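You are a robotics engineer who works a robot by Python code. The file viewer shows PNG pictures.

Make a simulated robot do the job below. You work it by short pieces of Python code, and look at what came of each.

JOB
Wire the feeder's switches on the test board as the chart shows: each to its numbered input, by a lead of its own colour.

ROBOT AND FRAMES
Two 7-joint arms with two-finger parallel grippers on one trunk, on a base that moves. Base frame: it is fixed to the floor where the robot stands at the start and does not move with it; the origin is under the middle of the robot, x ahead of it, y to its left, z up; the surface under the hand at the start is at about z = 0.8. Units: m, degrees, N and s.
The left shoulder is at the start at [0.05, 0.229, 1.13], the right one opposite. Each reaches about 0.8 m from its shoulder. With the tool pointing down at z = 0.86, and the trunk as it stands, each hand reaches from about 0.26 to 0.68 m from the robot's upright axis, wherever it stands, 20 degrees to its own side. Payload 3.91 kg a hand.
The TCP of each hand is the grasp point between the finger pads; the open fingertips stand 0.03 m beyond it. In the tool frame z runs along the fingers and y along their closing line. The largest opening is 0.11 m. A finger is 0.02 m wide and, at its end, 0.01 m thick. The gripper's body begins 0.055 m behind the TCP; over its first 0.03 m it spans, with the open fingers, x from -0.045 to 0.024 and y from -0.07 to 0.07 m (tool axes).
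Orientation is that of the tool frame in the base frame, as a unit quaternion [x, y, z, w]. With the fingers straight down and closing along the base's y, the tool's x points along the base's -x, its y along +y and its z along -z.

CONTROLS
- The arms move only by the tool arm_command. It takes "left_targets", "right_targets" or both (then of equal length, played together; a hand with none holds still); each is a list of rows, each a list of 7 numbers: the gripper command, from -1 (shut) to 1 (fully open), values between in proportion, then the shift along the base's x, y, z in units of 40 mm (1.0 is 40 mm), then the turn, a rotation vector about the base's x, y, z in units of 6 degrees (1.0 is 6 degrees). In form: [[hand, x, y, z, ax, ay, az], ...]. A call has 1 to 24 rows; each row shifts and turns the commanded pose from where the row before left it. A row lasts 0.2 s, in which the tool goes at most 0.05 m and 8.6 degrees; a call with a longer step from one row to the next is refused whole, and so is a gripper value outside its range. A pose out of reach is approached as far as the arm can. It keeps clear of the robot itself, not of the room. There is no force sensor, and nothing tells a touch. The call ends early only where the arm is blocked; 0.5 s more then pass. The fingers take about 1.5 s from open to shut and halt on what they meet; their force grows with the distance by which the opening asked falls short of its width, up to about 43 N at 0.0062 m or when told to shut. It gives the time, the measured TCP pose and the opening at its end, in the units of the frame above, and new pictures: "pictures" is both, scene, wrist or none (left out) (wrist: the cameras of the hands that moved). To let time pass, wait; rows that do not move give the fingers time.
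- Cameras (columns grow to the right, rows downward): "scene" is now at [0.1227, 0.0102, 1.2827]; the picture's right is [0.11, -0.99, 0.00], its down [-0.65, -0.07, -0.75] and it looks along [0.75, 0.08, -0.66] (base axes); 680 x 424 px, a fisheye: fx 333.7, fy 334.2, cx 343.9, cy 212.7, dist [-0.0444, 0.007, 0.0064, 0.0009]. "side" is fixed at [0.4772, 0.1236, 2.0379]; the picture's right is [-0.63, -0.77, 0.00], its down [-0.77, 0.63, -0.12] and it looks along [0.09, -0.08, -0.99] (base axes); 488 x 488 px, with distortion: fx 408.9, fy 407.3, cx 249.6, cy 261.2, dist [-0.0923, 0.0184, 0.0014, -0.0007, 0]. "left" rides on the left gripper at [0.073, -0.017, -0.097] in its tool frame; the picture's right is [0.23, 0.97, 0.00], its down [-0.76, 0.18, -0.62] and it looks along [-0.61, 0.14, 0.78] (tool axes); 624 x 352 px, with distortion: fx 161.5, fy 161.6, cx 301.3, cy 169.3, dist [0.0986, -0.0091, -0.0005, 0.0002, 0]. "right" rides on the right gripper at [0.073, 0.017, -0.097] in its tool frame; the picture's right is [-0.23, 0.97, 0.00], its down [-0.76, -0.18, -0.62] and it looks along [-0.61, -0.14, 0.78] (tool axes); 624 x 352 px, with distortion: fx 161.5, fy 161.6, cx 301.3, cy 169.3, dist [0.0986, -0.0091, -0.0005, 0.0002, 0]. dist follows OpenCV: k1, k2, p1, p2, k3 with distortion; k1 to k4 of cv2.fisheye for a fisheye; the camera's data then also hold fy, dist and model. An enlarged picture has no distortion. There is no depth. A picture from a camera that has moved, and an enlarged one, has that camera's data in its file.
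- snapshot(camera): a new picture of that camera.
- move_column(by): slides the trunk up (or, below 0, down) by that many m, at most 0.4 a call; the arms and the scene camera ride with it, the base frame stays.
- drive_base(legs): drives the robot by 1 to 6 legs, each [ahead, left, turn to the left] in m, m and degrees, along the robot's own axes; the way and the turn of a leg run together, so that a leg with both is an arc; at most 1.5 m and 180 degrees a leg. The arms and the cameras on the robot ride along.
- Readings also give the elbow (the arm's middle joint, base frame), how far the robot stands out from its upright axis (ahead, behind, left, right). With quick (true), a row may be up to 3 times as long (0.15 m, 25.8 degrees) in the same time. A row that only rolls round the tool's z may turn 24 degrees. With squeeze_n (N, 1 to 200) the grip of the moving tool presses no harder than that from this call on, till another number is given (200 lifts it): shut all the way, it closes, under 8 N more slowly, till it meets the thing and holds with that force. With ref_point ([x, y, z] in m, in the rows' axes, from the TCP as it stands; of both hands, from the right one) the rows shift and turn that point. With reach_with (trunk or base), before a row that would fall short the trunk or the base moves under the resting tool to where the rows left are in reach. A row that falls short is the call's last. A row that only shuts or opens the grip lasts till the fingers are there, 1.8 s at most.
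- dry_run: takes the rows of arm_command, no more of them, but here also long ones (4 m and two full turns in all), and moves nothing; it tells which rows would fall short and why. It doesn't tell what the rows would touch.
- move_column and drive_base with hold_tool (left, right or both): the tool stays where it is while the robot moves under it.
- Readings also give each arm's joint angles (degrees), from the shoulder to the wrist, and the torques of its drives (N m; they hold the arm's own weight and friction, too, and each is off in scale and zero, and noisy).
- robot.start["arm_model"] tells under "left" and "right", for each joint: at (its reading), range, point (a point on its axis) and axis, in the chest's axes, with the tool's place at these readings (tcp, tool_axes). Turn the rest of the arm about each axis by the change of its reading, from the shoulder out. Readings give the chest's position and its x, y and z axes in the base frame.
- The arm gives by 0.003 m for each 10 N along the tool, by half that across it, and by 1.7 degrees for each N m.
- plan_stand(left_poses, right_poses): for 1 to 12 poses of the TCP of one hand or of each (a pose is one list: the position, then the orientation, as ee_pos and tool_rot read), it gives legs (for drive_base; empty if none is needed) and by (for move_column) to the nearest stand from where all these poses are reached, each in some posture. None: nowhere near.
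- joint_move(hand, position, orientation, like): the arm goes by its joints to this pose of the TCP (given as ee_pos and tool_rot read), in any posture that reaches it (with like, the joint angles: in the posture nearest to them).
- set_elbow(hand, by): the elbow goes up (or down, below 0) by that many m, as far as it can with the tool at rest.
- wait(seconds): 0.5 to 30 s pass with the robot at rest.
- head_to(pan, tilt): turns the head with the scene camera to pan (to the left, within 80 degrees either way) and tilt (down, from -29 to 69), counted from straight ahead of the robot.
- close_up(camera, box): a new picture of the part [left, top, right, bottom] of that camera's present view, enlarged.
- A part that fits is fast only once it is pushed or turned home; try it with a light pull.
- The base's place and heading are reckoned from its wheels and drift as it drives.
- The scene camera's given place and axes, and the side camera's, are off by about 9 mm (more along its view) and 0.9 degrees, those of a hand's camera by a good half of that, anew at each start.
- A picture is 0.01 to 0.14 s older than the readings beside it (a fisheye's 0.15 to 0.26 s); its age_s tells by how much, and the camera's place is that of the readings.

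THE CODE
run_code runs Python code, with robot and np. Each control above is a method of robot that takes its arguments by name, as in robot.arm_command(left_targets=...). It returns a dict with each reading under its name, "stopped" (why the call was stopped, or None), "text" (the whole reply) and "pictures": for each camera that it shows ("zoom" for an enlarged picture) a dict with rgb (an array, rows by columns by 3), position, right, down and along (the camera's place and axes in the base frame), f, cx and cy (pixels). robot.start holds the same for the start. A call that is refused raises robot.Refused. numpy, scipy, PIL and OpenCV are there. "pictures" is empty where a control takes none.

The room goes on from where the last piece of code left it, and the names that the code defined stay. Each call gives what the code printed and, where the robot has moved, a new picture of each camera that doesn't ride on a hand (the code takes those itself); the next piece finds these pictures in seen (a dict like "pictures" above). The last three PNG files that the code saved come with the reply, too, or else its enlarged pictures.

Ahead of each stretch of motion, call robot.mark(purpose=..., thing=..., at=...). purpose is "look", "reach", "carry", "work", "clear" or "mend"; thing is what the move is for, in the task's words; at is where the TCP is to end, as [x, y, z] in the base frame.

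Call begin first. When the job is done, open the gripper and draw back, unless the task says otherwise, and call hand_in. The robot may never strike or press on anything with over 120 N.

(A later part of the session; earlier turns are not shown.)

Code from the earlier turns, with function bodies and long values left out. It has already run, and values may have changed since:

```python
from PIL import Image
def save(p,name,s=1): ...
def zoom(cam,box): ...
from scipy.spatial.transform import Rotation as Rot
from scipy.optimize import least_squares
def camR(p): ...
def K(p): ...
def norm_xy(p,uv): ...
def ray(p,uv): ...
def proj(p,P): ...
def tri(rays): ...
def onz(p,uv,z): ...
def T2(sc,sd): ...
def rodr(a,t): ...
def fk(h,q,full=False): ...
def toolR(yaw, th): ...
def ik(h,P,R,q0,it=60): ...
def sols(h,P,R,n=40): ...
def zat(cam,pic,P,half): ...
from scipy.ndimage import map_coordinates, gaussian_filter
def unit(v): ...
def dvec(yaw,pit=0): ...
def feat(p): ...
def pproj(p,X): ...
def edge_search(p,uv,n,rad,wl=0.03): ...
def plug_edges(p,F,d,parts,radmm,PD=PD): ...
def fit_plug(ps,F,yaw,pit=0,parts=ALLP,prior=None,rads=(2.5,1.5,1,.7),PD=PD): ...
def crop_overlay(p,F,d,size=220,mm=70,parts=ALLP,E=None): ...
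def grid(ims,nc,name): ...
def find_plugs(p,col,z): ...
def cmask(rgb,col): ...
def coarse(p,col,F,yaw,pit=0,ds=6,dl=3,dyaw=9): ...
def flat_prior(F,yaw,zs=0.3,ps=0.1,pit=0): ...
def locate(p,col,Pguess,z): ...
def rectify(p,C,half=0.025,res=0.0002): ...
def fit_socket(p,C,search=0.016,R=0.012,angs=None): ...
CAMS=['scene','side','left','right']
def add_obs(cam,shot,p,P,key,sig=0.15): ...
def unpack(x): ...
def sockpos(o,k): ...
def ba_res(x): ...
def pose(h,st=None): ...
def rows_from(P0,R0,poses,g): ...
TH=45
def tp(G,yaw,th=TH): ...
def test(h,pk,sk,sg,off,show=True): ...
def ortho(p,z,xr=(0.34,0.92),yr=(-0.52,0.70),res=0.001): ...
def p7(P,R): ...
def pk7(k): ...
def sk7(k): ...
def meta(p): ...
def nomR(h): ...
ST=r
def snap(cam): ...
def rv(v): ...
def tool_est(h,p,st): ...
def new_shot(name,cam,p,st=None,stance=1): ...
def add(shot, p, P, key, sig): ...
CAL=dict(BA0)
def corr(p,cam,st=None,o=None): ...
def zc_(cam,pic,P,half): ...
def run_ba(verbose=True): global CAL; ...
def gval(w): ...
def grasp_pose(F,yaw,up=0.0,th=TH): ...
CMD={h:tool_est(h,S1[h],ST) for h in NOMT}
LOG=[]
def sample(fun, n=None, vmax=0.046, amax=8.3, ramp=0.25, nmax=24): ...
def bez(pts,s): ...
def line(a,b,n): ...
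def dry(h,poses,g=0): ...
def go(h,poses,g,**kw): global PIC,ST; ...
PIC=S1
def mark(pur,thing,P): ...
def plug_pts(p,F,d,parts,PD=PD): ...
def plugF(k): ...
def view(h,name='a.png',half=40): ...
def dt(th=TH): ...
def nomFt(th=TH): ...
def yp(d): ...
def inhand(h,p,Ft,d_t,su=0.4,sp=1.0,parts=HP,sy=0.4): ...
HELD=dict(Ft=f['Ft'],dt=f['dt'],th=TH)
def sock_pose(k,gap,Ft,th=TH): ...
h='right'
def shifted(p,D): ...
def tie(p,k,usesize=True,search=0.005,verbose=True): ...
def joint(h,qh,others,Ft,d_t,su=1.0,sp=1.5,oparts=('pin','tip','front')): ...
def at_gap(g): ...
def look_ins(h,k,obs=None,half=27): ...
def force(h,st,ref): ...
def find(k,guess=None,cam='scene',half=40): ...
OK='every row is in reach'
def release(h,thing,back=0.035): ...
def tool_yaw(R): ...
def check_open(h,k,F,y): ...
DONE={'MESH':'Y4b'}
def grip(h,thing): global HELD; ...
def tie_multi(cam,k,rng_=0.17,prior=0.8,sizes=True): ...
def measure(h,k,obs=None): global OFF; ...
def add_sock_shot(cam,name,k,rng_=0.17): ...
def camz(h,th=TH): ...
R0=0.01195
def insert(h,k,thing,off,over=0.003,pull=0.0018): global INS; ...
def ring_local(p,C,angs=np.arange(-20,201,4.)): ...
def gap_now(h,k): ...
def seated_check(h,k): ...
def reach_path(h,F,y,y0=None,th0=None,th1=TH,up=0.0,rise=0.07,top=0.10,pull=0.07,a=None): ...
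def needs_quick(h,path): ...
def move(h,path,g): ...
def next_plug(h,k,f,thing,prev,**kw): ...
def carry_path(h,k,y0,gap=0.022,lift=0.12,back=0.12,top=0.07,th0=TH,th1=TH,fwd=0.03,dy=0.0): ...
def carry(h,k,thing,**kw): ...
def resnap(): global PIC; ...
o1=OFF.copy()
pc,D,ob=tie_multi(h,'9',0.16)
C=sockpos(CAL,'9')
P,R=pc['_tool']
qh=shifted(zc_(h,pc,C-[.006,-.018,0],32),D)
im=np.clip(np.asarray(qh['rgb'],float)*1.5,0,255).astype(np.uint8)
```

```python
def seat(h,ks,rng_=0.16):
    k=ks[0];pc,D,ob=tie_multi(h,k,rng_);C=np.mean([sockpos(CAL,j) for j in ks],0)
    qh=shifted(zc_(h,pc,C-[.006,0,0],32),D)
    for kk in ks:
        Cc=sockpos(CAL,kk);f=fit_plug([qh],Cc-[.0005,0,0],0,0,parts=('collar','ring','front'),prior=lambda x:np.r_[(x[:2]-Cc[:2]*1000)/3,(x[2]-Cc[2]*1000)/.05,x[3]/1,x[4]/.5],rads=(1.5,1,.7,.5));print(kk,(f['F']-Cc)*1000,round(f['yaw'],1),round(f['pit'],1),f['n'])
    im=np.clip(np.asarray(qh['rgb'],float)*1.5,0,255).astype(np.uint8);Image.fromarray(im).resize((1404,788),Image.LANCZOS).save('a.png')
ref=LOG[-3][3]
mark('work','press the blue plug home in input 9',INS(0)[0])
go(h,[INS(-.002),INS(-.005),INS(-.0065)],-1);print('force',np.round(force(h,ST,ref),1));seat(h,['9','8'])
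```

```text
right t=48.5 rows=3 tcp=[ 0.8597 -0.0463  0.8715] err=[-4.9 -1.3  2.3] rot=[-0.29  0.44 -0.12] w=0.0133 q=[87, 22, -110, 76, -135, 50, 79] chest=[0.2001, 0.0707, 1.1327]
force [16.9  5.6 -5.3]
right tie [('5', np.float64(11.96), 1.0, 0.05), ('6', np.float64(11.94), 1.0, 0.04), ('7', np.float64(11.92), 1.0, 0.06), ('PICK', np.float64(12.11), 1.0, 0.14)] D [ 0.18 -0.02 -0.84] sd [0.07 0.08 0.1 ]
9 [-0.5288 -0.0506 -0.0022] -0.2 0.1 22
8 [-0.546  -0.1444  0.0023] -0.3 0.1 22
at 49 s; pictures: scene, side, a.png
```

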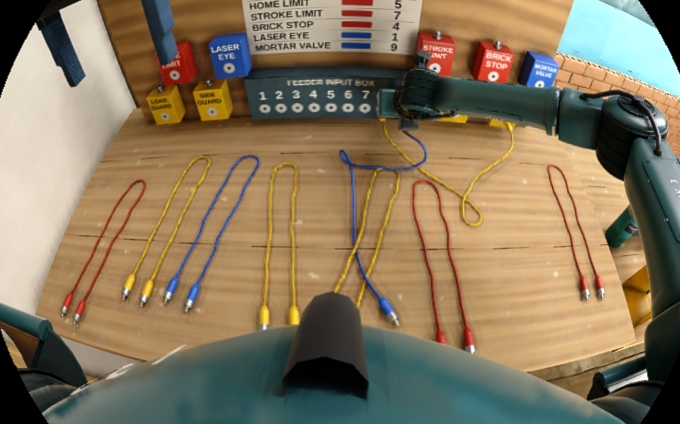

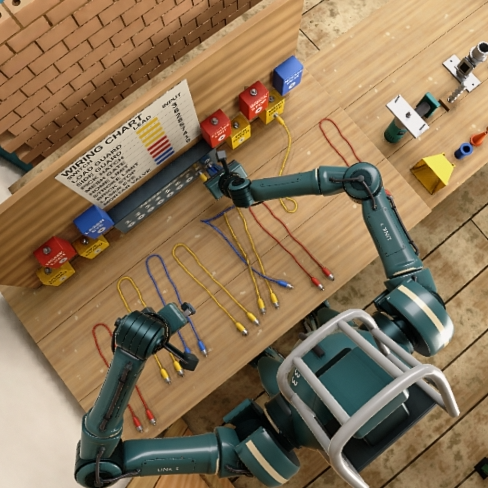

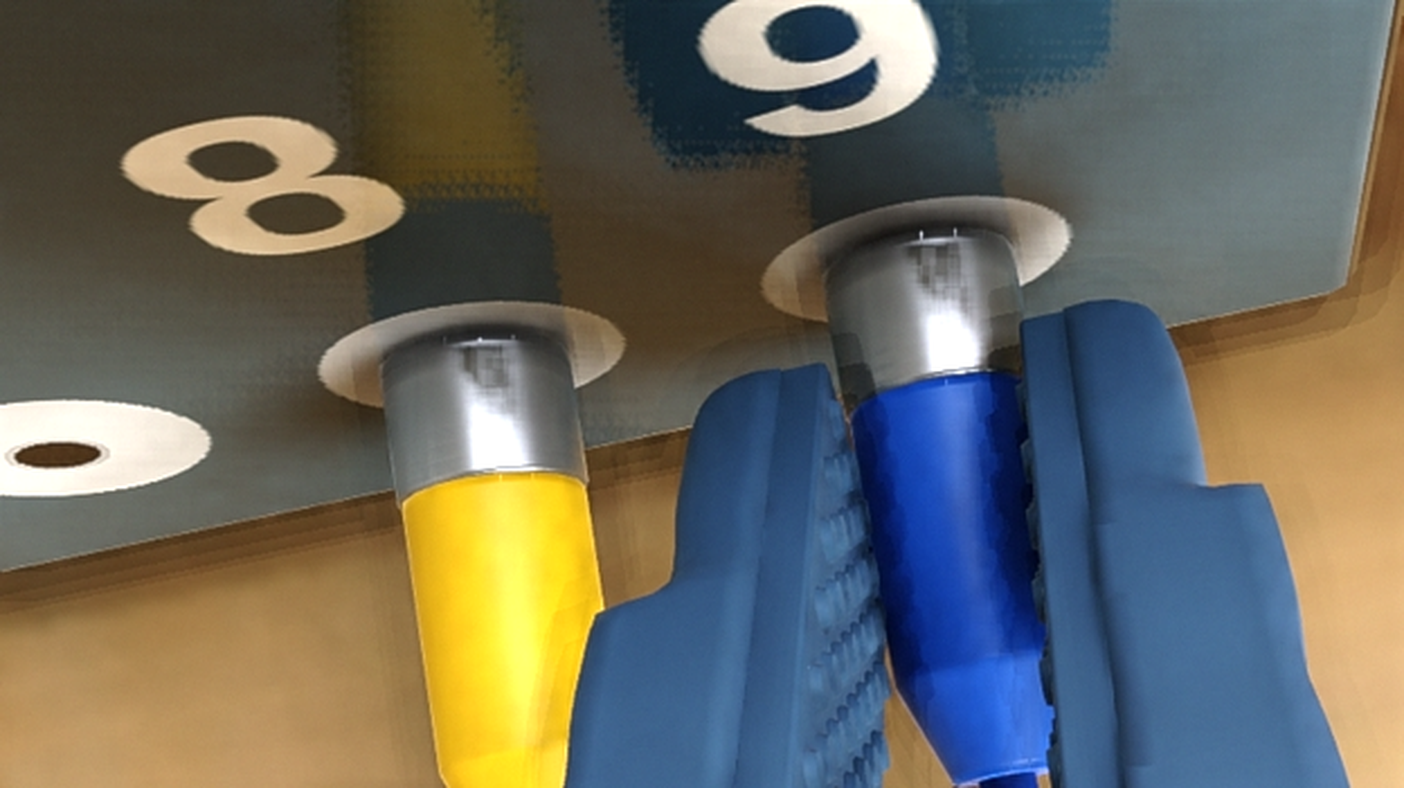

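```python
def ring_local(p,C,angs=np.arange(-12,193,4.),dz=(-2,9),dy=2):
    res=0.0002;im=rectify(p,C,0.026,res);a=gaussian_filter(im.min(2).astype(float),1.2);a=np.log(a+20);c0=(a.shape[0]-1)/2;Rr=R0/res
    an=np.radians(angs);u=np.c_[np.cos(an),-np.sin(an)];best=(-9,)
    for zz in np.arange(dz[0],dz[1],.2):
        for yy in np.arange(-dy,dy+.01,.2):
            c=np.array([c0+yy*5,c0-zz*5]);A=c+(Rr-2.5)*u;B=c+(Rr+2.5)*u
            s=np.clip(map_coordinates(a,A.T[::-1],order=1)-map_coordinates(a,B.T[::-1],order=1),-.1,.35).mean()
            if s>best[0]: best=(s,c)
    c=best[1]
    for rad in(5,4):
        t=np.arange(-rad,rad+.1,.25)+Rr;S=c+t[None,:,None]*u[:,None,:]
        pr=map_coordinates(a,[S[...,1],S[...,0]],order=1);gd=pr[:,:-12]-pr[:,12:];tt=t[6:-6]
        w=np.clip(gd-0.7*gd.max(1,keepdims=True),0,None)+1e-9;re=(w*tt).sum(1)/w.sum(1);E=c+re[:,None]*u
        s=least_squares(lambda x:np.r_[np.linalg.norm(E-x[:2],axis=1)-x[2],(x[2]-R0/res)*0.5],np.r_[c,Rr],loss='cauchy',f_scale=.7);c=s.x[:2];Rr=s.x[2]
    r=np.abs(np.linalg.norm(E-c,axis=1)-Rr)*res*1000
    return dict(P=np.array([C[0],C[1]-(c[0]-c0)*res,C[2]-(c[1]-c0)*res]),R=Rr*res,inl=float((r<.3).mean()))
g1=gap_now(h,'9')
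mark('work','light pull on the input 9 plug',INS(.002)[0])
go(h,[INS(-.001),INS(.0022)],-1);print('force',np.round(force(h,ST,ref),1));g2=gap_now(h,'9');seat(h,['9','8'])
fy=find('Y3a',cam='side',half=28)
save(zc_('side',corr(PIC['side'],'side'),np.array([.56,0.05,.8]),60),'b.png',1.6)
```

```text
gap 0.51 side -0.25 slip -0.10 ring R 11.94 inl 1.00 n 21
right t=49.9 rows=2 tcp=[ 0.8586 -0.0465  0.8707] err=[ 2.7 -1.5  1.5] rot=[-0.25 -0.09  0.05] w=0.0133 q=[87, 23, -110, 77, -136, 50, 80] chest=[0.2028, 0.0703, 1.1317]
force [-0.6  2.7 -1.8]
gap 0.61 side -0.17 slip -0.14 ring R 11.92 inl 1.00 n 22
right tie [('5', np.float64(12.15), 1.0, 0.05), ('6', np.float64(12.13), 1.0, 0.03), ('7', np.float64(12.11), 1.0, 0.04), ('PICK', np.float64(12.29), 1.0, 0.04)] D [ 1.06  0.07 -0.31] sd [0.07 0.08 0.1 ]
9 [-0.6472  0.308   0.0001] 0.5 0.3 27
8 [-0.5609 -0.083   0.0014] -0.3 0.1 20
Y3a side [0.4555 0.1013 0.8056] 157.0 moved [1. 1. 0.] n 61 0.11
at 50 s; pictures: scene, side, a.png, b.png
```

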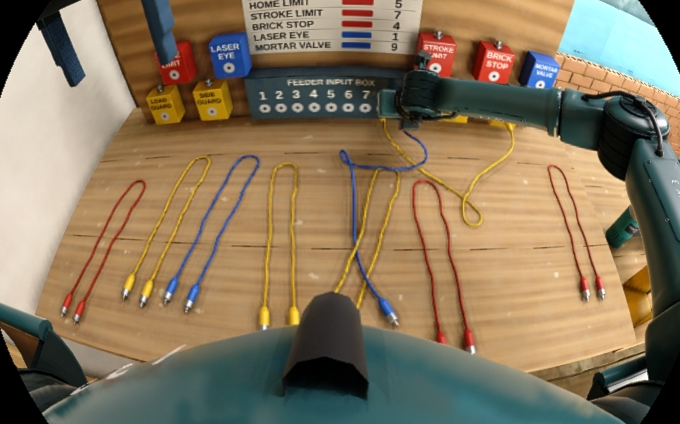

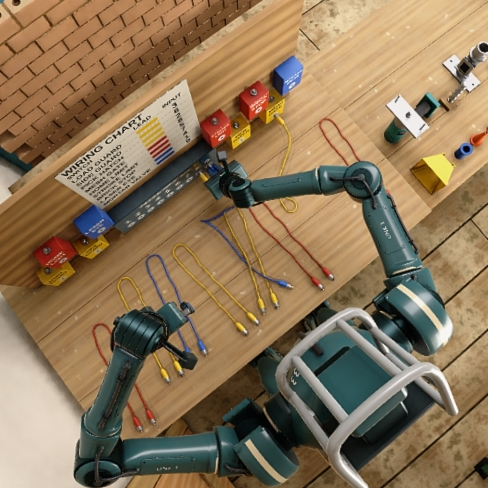

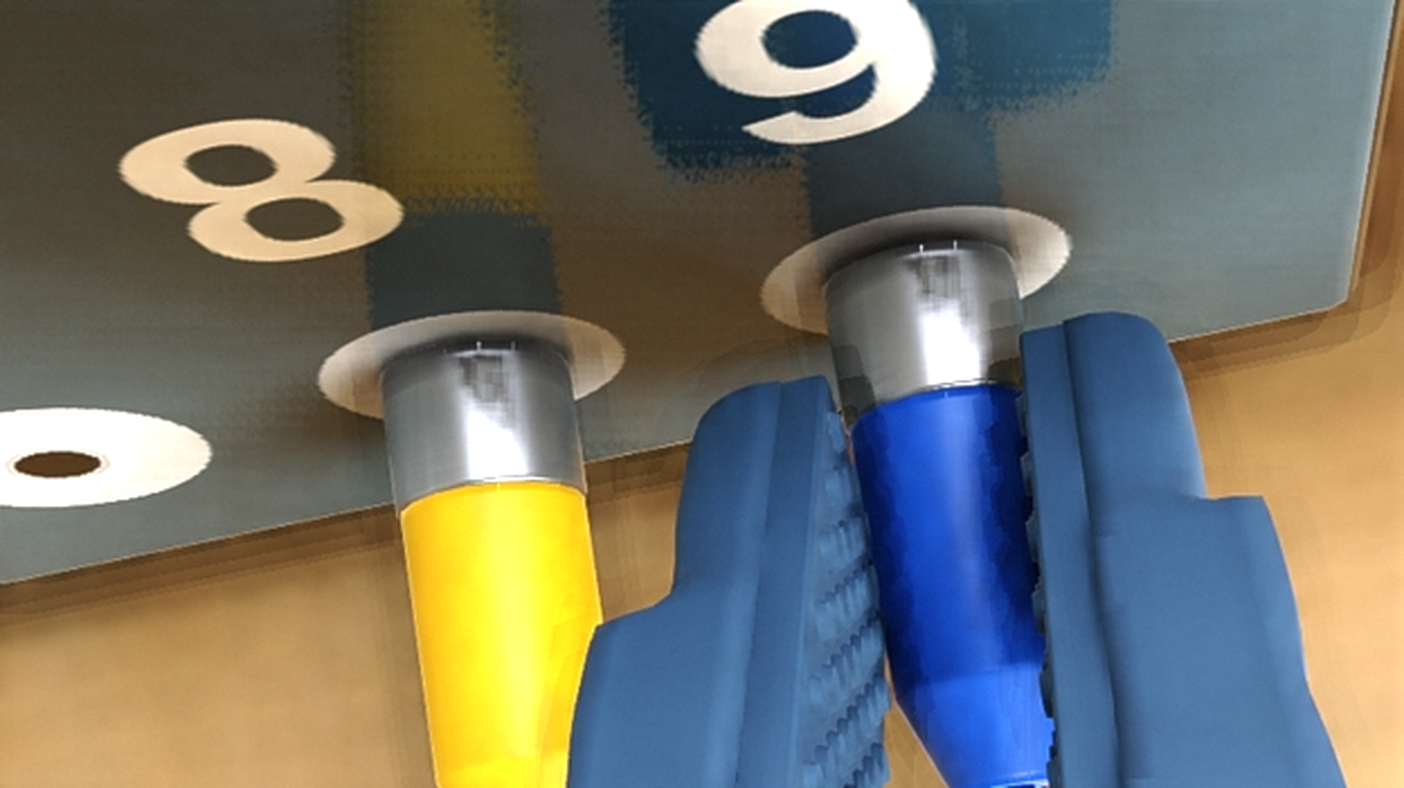

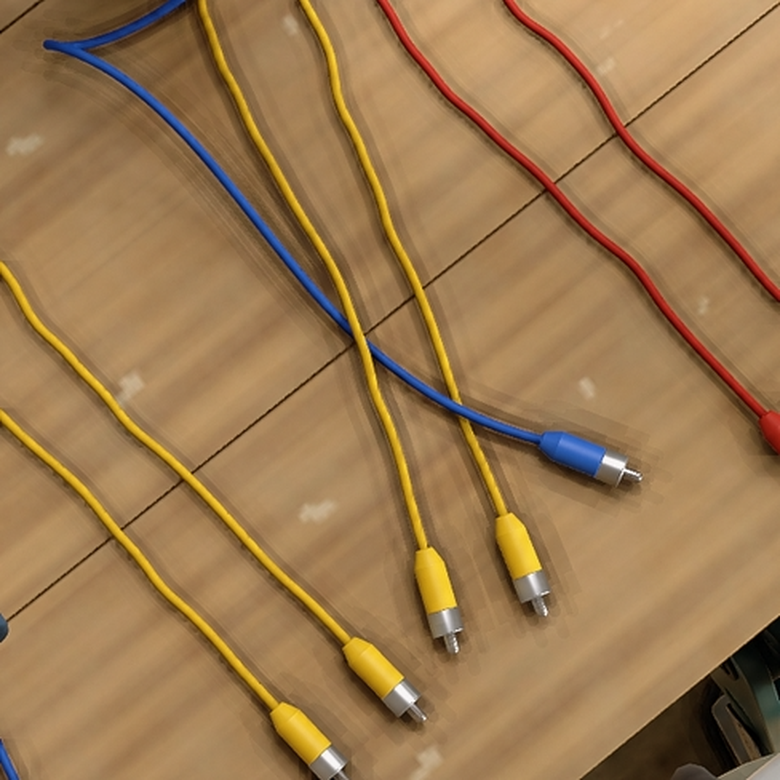

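```python
def insert(h,k,thing,off,over=0.006,pull=0.0022):
    global INS
    a=CMD[h];ax=dvec(CAL['byaw']);at=lambda g:(a[0]-off-g*ax,a[1]);INS=at;ref=LOG[-1][3];g0=-off[0]
    mark('work',thing,at(0)[0])
    r=go(h,[at(g) for g in((g0+.0125)/2,.0125,.008,.003,-.002,-over)],-1);print('force',np.round(force(h,ST,ref),1))
    g,slip,im1=gap_now(h,k);ims=[im1];ok=False
    if not r['stopped'] and g<0.85:
        go(h,[at(-.001),at(pull)],-1);print('force',np.round(force(h,ST,ref),1));g2,slip,im2=gap_now(h,k);ims.append(im2);ok=g2<g+0.3 and g2<0.95
    grid([np.clip(i*1.3,0,255).astype(np.uint8) for i in ims],2,'a.png');print('HOLDS' if ok else 'NOT SURE')
    if ok: DONE[k]=1
    return ok
f=next_plug(h,'Y3a',fy,'yellow lead, plug for the pick hatch','input 9 plug',rise=0.10,top=0.12)
```

```text
every row is in reach 24
right t=51.3 rows=4 tcp=[ 0.8317 -0.0468  0.8956] err=[ 0.6 -1.9  1.6] rot=[-0.16 -0.23  0.07] w=0.0281 q=[90, 27, -109, 87, -137, 56, 83] chest=[0.2018, 0.0703, 1.1321]
right t=56.5 rows=24 tcp=[0.4886 0.086  0.8291] err=[-0.2 -1.1  0.8] rot=[ 0.35 -0.01  0.24] w=0.0281 q=[78, 19, -106, 95, -56, 68, -95] chest=[0.202, 0.0692, 1.1278]
plug vs fingers: along 0.8 side -0.1 up -0.4 dyaw -0.4 n 42
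at 57 s; pictures: scene, side, a.png
```

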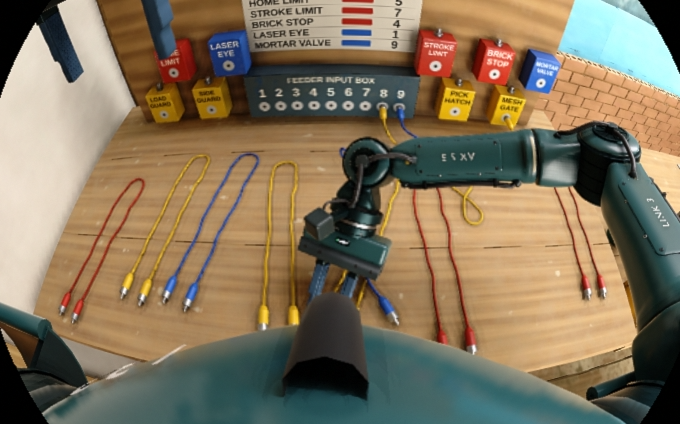

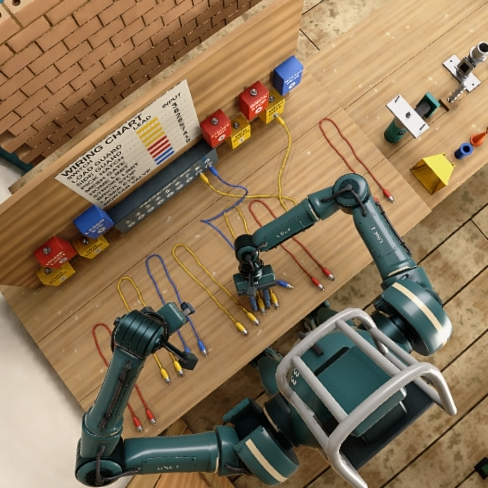

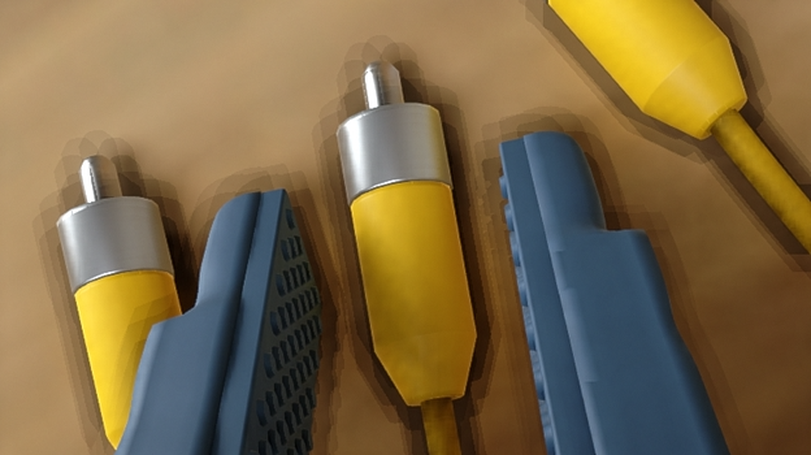

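```python
ALONG=0.0008
if grip(h,'') and carry(h,'PICK','yellow lead to the pick hatch',lift=0.14,top=0.08): measure(h,'PICK',['left'])
```

```text
right t=57.3 rows=1 tcp=[0.4888 0.0872 0.8304] err=[0.  0.1 2.1] rot=[ 0.28 -0.05  0.21] w=0.012 q=[78, 19, -106, 95, -56, 68, -95] chest=[0.202, 0.0691, 1.1278]
in hand: along -0.15 side -0.09 up 0.19  dyaw -0.7 dpit 0.3  n 39 med 0.06
held up vs nominal -0.95
every row is in reach 24
right t=62.5 rows=24 tcp=[ 0.839  -0.1738  0.8728] err=[ 1.7 -1.4  0.8] rot=[-0.02 -0.28  0.42] w=0.012 q=[88, 43, -109, 87, -137, 44, 71] chest=[0.2016, 0.0709, 1.1277]
right tie [('PICK', np.float64(11.92), 1.0, 0.01)] D [-0.35 -0.14 -0.64] sd [0.26 0.09 0.46]
in hand: along -0.20 side -0.39 up -0.03  dyaw 1.5 dpit 0.5  n 37 med 0.05
offset hand only [-20.76  -0.7    0.44] yaw 1.1 pit 1.1
left tie [('PICK', np.float64(12.14), 1.0, 0.0)] D [0.37 0.23 0.11] sd [0.44 0.48 0.47]
joint: along -0.18 side -0.34 up -0.08  yaw 0.8 pit 1.3  n 51 med 0.07
offset joint left [-20.74  -0.78   0.41]
at 63 s; pictures: scene, side, b.png, a.png
```

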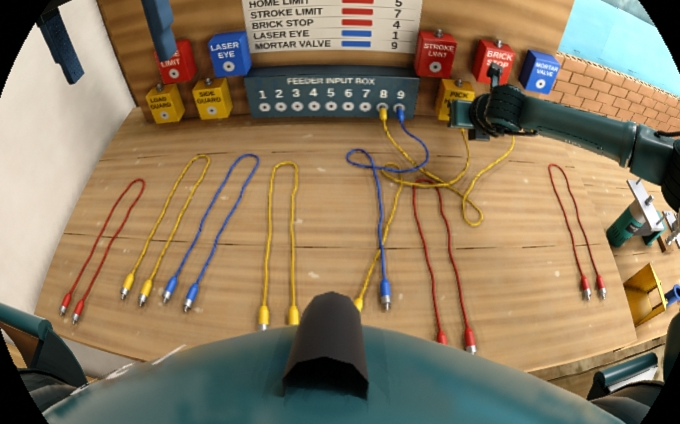

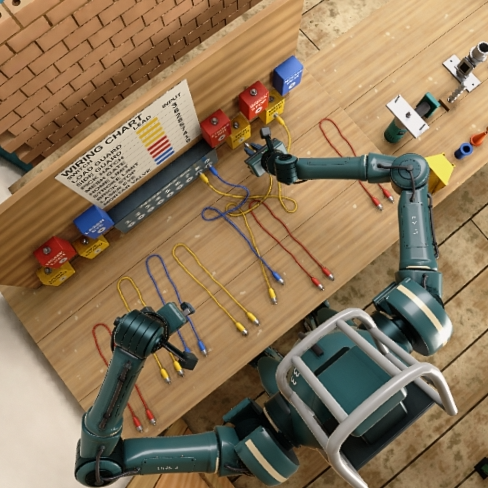

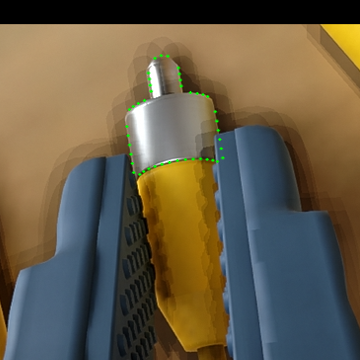

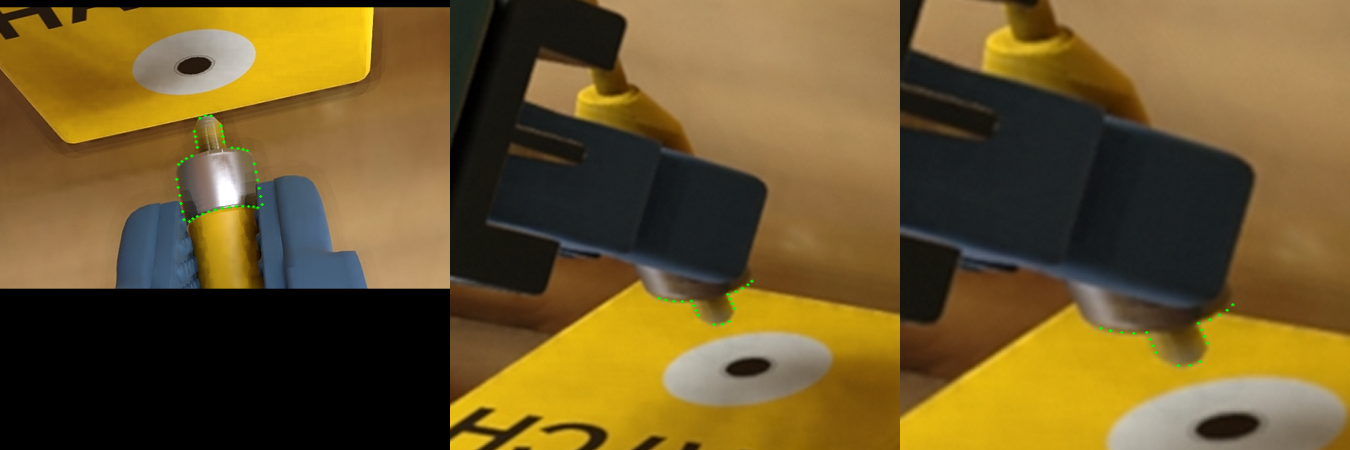

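```python
ok=insert(h,'PICK','plug the yellow lead into the pick hatch',OFF)
fb=find('B2a',guess=[0.49,0.0],cam='scene')
save(zc_('scene',corr(PIC['scene'],'scene'),np.array([.65,-0.03,.8]),105),'b.png',1.3)
```

```text
right t=64.0 rows=6 tcp=[ 0.8591 -0.1723  0.8723] err=[-5.1 -0.5  0.7] rot=[-0.05  0.38  0.32] w=0.012 q=[87, 40, -109, 80, -132, 42, 67] chest=[0.2002, 0.0684, 1.1293]
force [16.1  1.9 -4.1]
gap 0.09 side -0.14 slip 0.01 ring R 12.06 inl 1.00 n 22
right t=64.7 rows=2 tcp=[ 0.8585 -0.1722  0.8723] err=[ 2.6 -0.4  0.8] rot=[-0.23 -0.07 -0.04] w=0.012 q=[87, 40, -108, 82, -134, 42, 68] chest=[0.2012, 0.0701, 1.1297]
force [ 1.3  2.5 -0.6]
gap 0.14 side -0.10 slip 0.02 ring R 12.05 inl 1.00 n 22
HOLDS
B2a scene [0.4876 0.003  0.8055] 182.6 moved [-2.  3.  0.] n 56 0.05
at 65 s; pictures: scene, side, a.png, b.png
```

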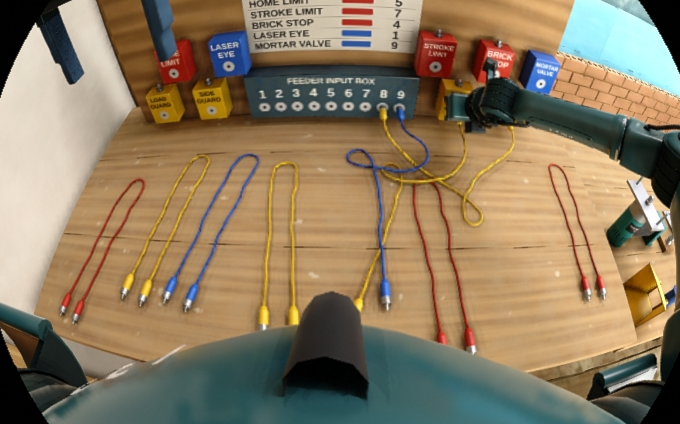

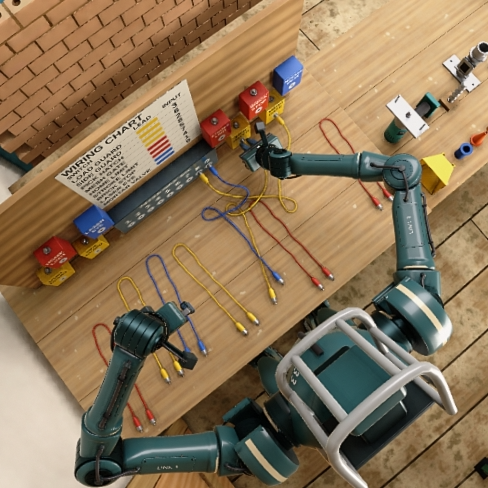

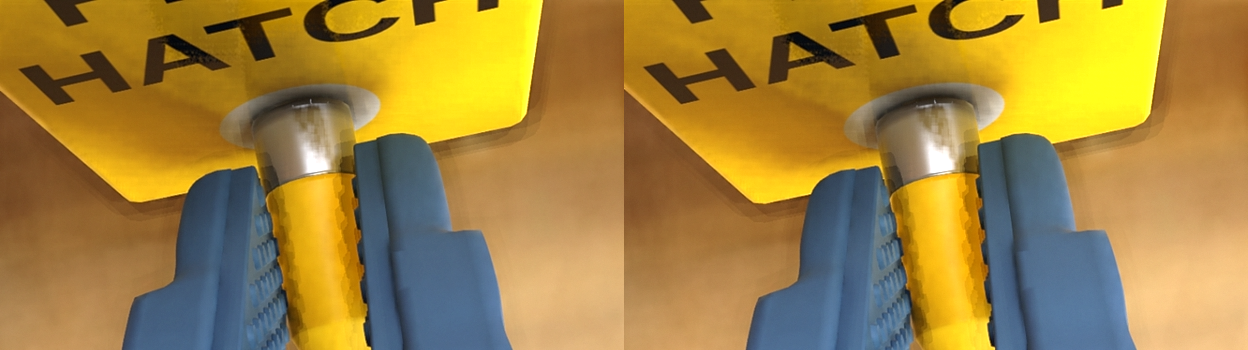

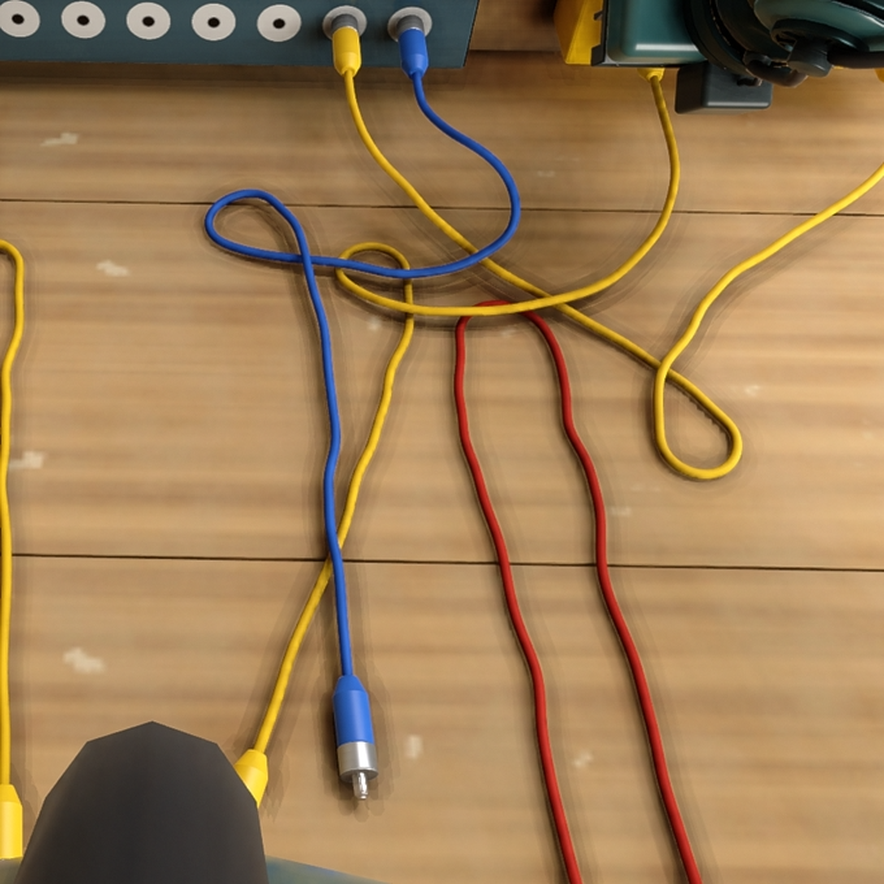

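```python
CMD[h]=(CMD[h][0]+[0.0008,-0.001,0.001],CMD[h][1])   # the hand has been arriving this far from my bookkeeping
f=next_plug(h,'B2a',fb,'blue lead, plug for the mortar valve','pick hatch plug',rise=0.10,top=0.12)
```

```text
every row is in reach 24
right t=66.2 rows=4 tcp=[ 0.8323 -0.1723  0.8971] err=[ 0.3  0.3 -0.2] rot=[-0.16 -0.17  0.14] w=0.0286 q=[92, 45, -110, 91, -134, 46, 70] chest=[0.2018, 0.0703, 1.1272]
right t=71.3 rows=24 tcp=[0.5251 0.0043 0.8281] err=[ 1.3 -0.3 -0.2] rot=[0.12 0.34 0.21] w=0.0284 q=[78, 20, -105, 86, -60, 92, -120] chest=[0.2012, 0.0703, 1.1293]
plug vs fingers: along 1.6 side 0.2 up 0.4 dyaw -1.0 n 42
at 71 s; pictures: scene, side, a.png
```

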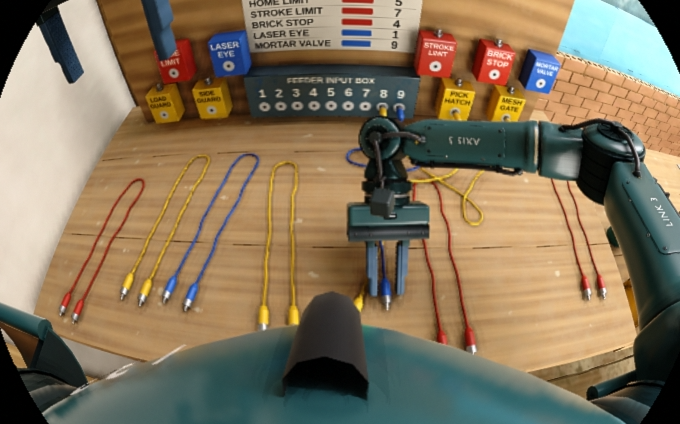

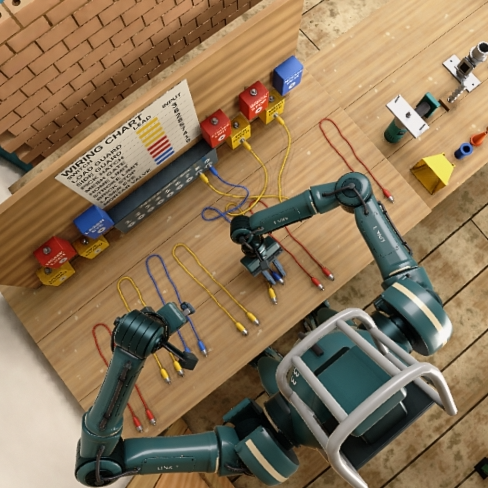

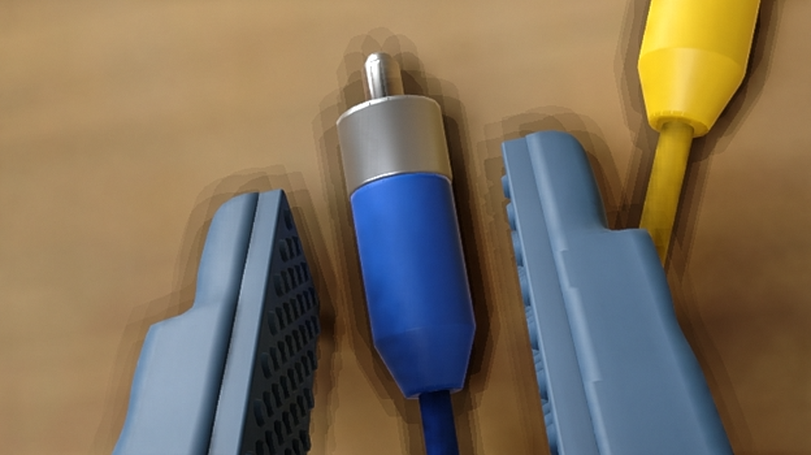

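```python
ALONG=0.0016
if grip(h,'') and carry(h,'MORTAR','blue lead to the mortar valve',lift=0.13,top=0.01): measure(h,'MORTAR',['scene'])
```

```text
right t=72.1 rows=1 tcp=[0.5256 0.0043 0.8281] err=[ 1.8 -0.4 -0.2] rot=[0.08 0.28 0.23] w=0.0127 q=[78, 20, -105, 86, -60, 92, -120] chest=[0.2011, 0.0703, 1.1293]
in hand: along 0.74 side 0.17 up 0.18  dyaw -1.4 dpit 0.8  n 39 med 0.06
held up vs nominal 0.07
every row is in reach 24
right t=77.7 rows=24 tcp=[ 0.8359 -0.3571  0.98  ] err=[ 0.7  0.2 -1. ] rot=[-0.15 -0.07  0.17] w=0.0127 q=[99, 63, -106, 81, -103, 41, 26] chest=[0.2013, 0.07, 1.1299]
right tie [('BRICK', np.float64(11.87), 1.0, 0.08), ('MORTAR', np.float64(11.89), 1.0, 0.03)] D [-0.74 -0.18  0.23] sd [0.12 0.09 0.19]
in hand: along -0.30 side -0.40 up 0.15  dyaw 1.4 dpit 0.3  n 43 med 0.05
offset hand only [-22.33   0.57  -0.5 ] yaw 0.0 pit 1.1
scene tie [('MORTAR', np.float64(12.06), 0.95, 0.0)] D [ 0.03  0.17 -0.18] sd [0.59 0.44 0.32]
joint: along -0.61 side -0.33 up 1.00  yaw -0.3 pit 1.0  n 51 med 0.07
offset joint scene [-22.65   0.47   0.34]
at 78 s; pictures: scene, side, b.png, a.png
```

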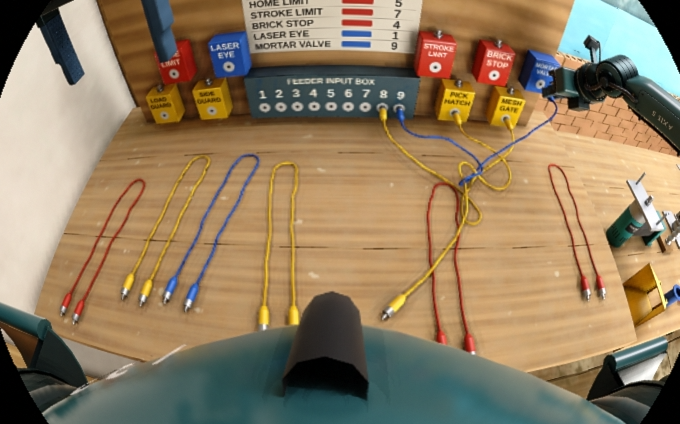

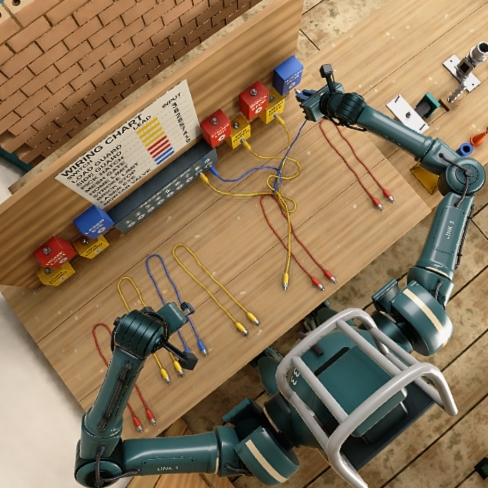

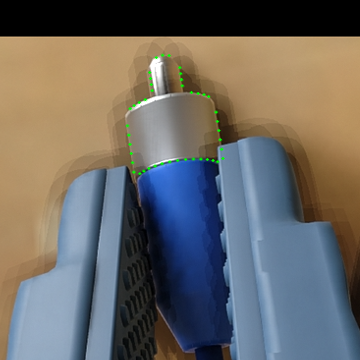

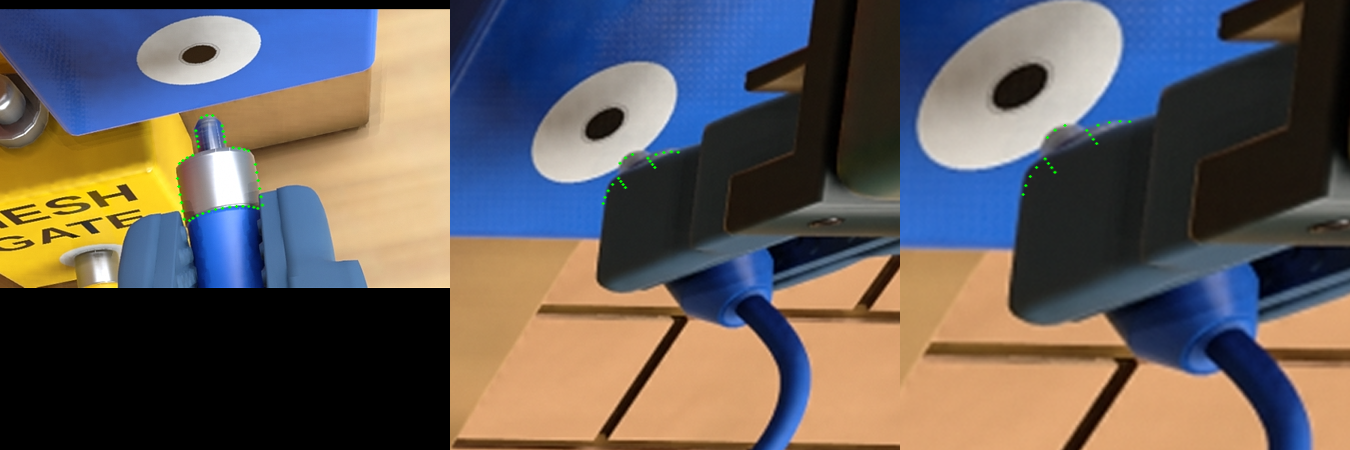

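```python
Pk=np.array([.73,-0.17,.81])
save(zc_('scene',corr(PIC['scene'],'scene'),Pk,45),'a.png',1.3)
save(zc_('side',corr(PIC['side'],'side'),Pk,32),'b.png',1.8)
save(zc_('left',corr(PIC['left'],'left'),Pk,45),'c.png',1.6)
```

```text
at 78 s; pictures: a.png, b.png, c.png
```

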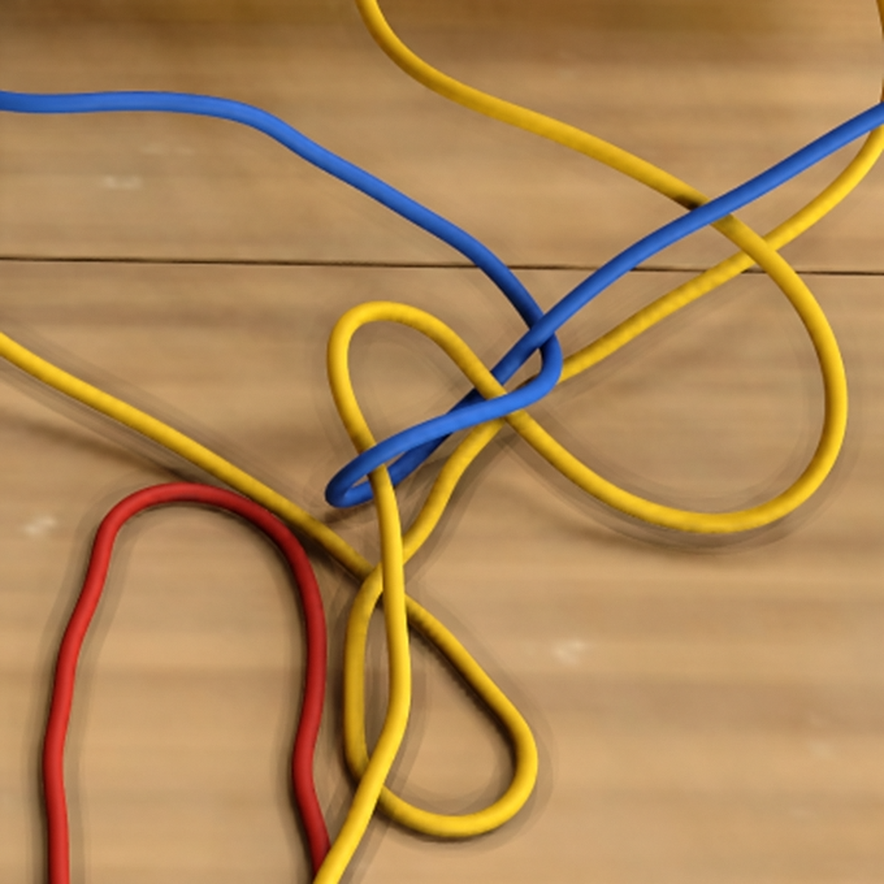

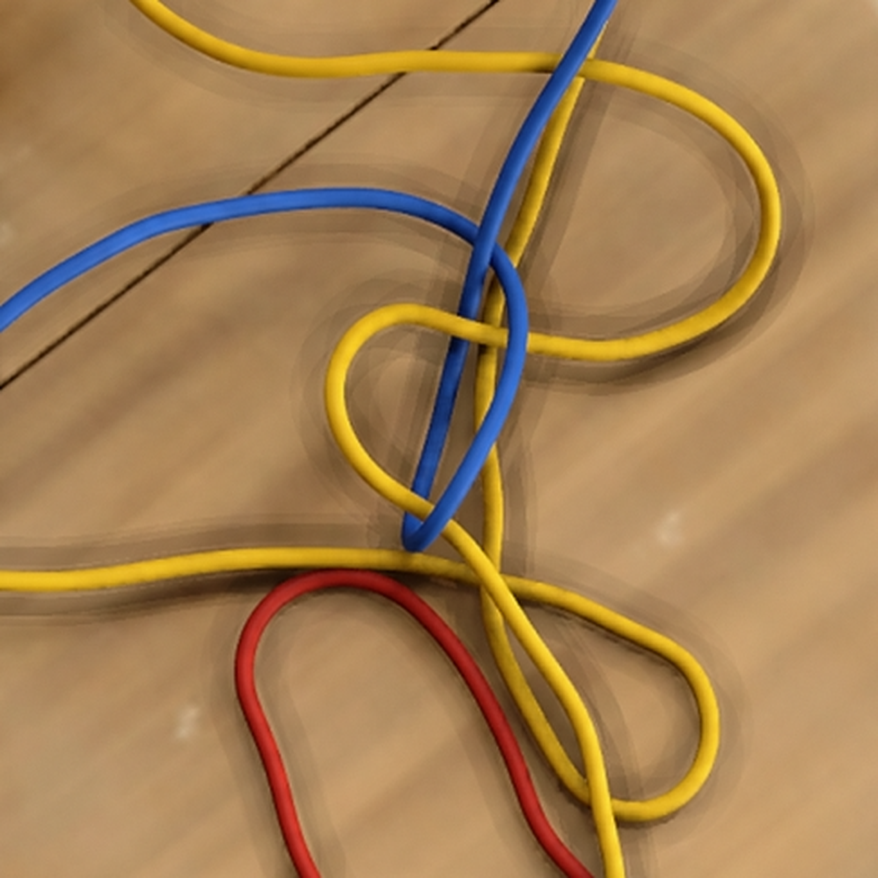

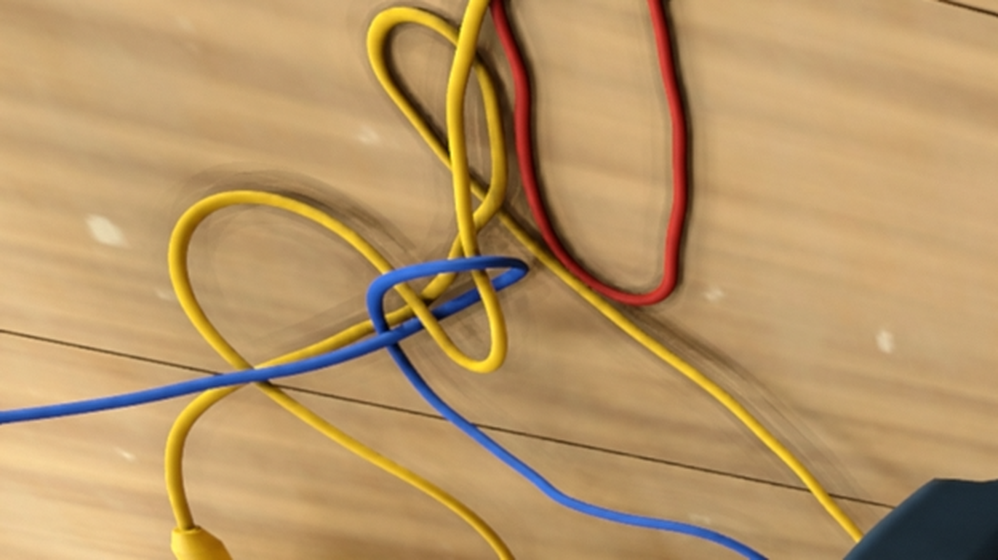

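```python
ok=insert(h,'MORTAR','plug the blue lead into the mortar valve',OFF+[0,0,0.0002])
fy=find('Y3b',guess=[0.465,0.005],cam='side',half=28)
def full_test(h,F,y,k,th=TH,start=None):
    global HELD
    sv=(CMD[h],dict(HELD));a=start or CMD[h]
    p1=reach_path(h,F,y,a=a,th1=th,rise=0.05,top=0.12);CMD[h]=p1[-1];HELD.update(Ft=nomFt(th))
    p2=carry_path(h,k,y,th0=th,th1=th,lift=0.13);p3=[sock_pose(k,-.006,nomFt(th),th)];CMD[h]=sv[0];HELD=sv[1]
    ps=p1[2::3]+[p1[-1]]+p2[1::2]+[p2[-1]]+p3
    return robot.dry_run(**{h+'_targets':rows_from(*CMD[h],ps[:24],0)})['text'],len(p1[2::3])+1,len(ps)
for th in(45,50): print('right',th,full_test('right',fy['F'],fy['yaw'],'2',th))
```

```text
right t=79.2 rows=6 tcp=[ 0.8578 -0.3576  0.9812] err=[-5.7  0.3 -0.1] rot=[-0.09  0.56  0.07] w=0.0127 q=[100, 58, -108, 73, -97, 40, 22] chest=[0.1997, 0.0703, 1.1281]
force [15.9 -1.  -2.1]
gap 0.09 side 0.19 slip -0.04 ring R 12.06 inl 1.00 n 23
right t=80.0 rows=2 tcp=[ 0.8579 -0.3577  0.9806] err=[ 2.6  0.1 -0.7] rot=[-0.11 -0.43  0.08] w=0.0127 q=[100, 58, -108, 74, -99, 39, 24] chest=[0.2025, 0.0693, 1.1283]
force [-2.8  0.6  0.6]
gap 0.14 side 0.21 slip -0.03 ring R 12.06 inl 1.00 n 23
HOLDS
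Y3b side [ 0.4789 -0.0022  0.8055] 134.8 moved [14. -7. -0.] n 49 0.2
right 45 ('right hand would fall short: row 22 (row 22: joint 2 at its end (1 is at the shoulder); short by 0.015 m and 0.0 degrees; the last pose is in reach with the trunk moved by -0.1 m; with reach_with the robot looks for a place from which the rows are in reach)', 8, 22)
right 50 ('right hand would fall short: row 22 (row 22: joint 2 at its end (1 is at the shoulder); short by 0.006 m and 0.0 degrees; the last pose is in reach with the trunk moved by -0.05 m; with reach_with the robot looks for a place from which the rows are in reach)', 8, 22)
at 80 s; pictures: scene, side, a.png
```

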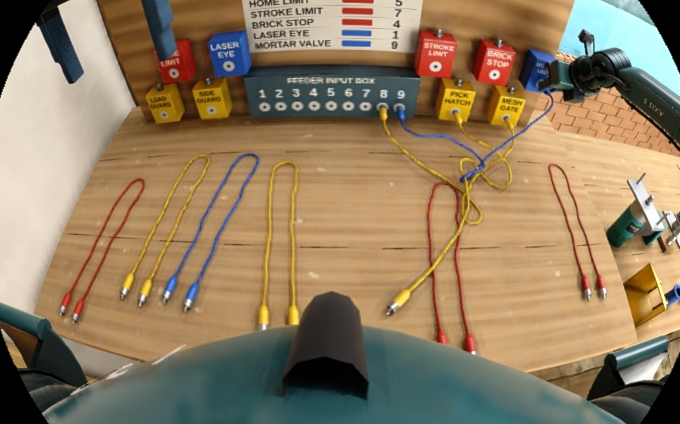

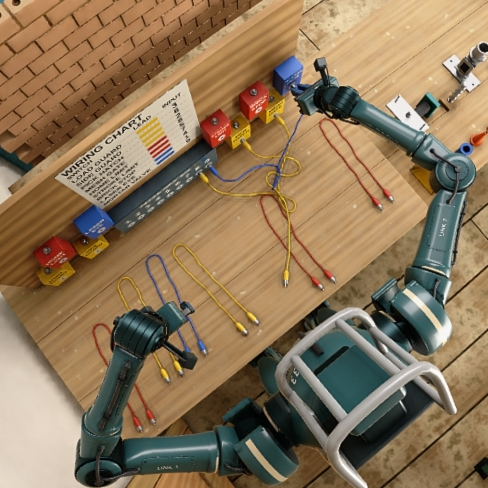

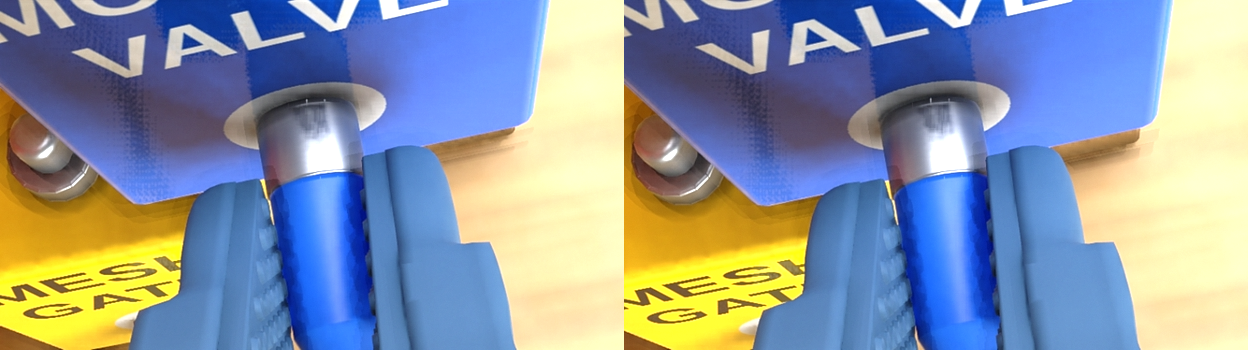

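```python
fs=find('Y3b',guess=[0.479,0.0],cam='scene');grid([crop_overlay(f['p'],f['F'],f['d'],400,110) for f in(fs,fy)],2,'a.png')
CMD['left']=tool_est('left',PIC['left'],ST)
def first_path(h,F,y,th=TH,top=0.13):
    a=CMD[h];b=grasp_pose(F,y,0,th);dr=Rot.from_matrix(b[1]@a[1].T).as_rotvec()
    return sample(lambda s:(bez([a[0],b[0]+[0.02,0.0,top+.05],b[0]+[0,0,top*.6],b[0]],s),Rot.from_rotvec(dr*min(1,s/0.85)).as_matrix()@a[1]))
for th in(45,40,35):
    p1=first_path('left',fs['F'],fs['yaw'],th);sv=(CMD['left'],dict(HELD));CMD['left']=p1[-1];HELD.update(Ft=nomFt(th))
    p2=carry_path('left','2',fs['yaw'],th0=th,th1=th,lift=0.13);CMD['left'],HELD=sv
    ps=p1[1::2]+[p1[-1]]+p2[1::2]+[sock_pose('2',-.006,nomFt(th),th)]
    print(th,len(p1),len(p1[1::2])+1,len(ps),robot.dry_run(left_targets=rows_from(*CMD['left'],ps,0))['text'])
```

```text
Y3b scene [ 0.4791 -0.0021  0.8055] 134.8 moved [ 0. -2.  0.] n 49 0.06
45 17 9 22 left hand would fall short: row 8, 9, 11, 12, 13 (row 8: joint 2, 6 at its end (1 is at the shoulder); short by 0.008 m and 0.0 degrees; another posture of the arm reaches the last pose; with reach_with the robot looks for a place from which the rows are in reach)
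40 17 9 22 every row is in reach
35 16 9 22 every row is in reach
at 80 s; pictures: scene, side, a.png
```

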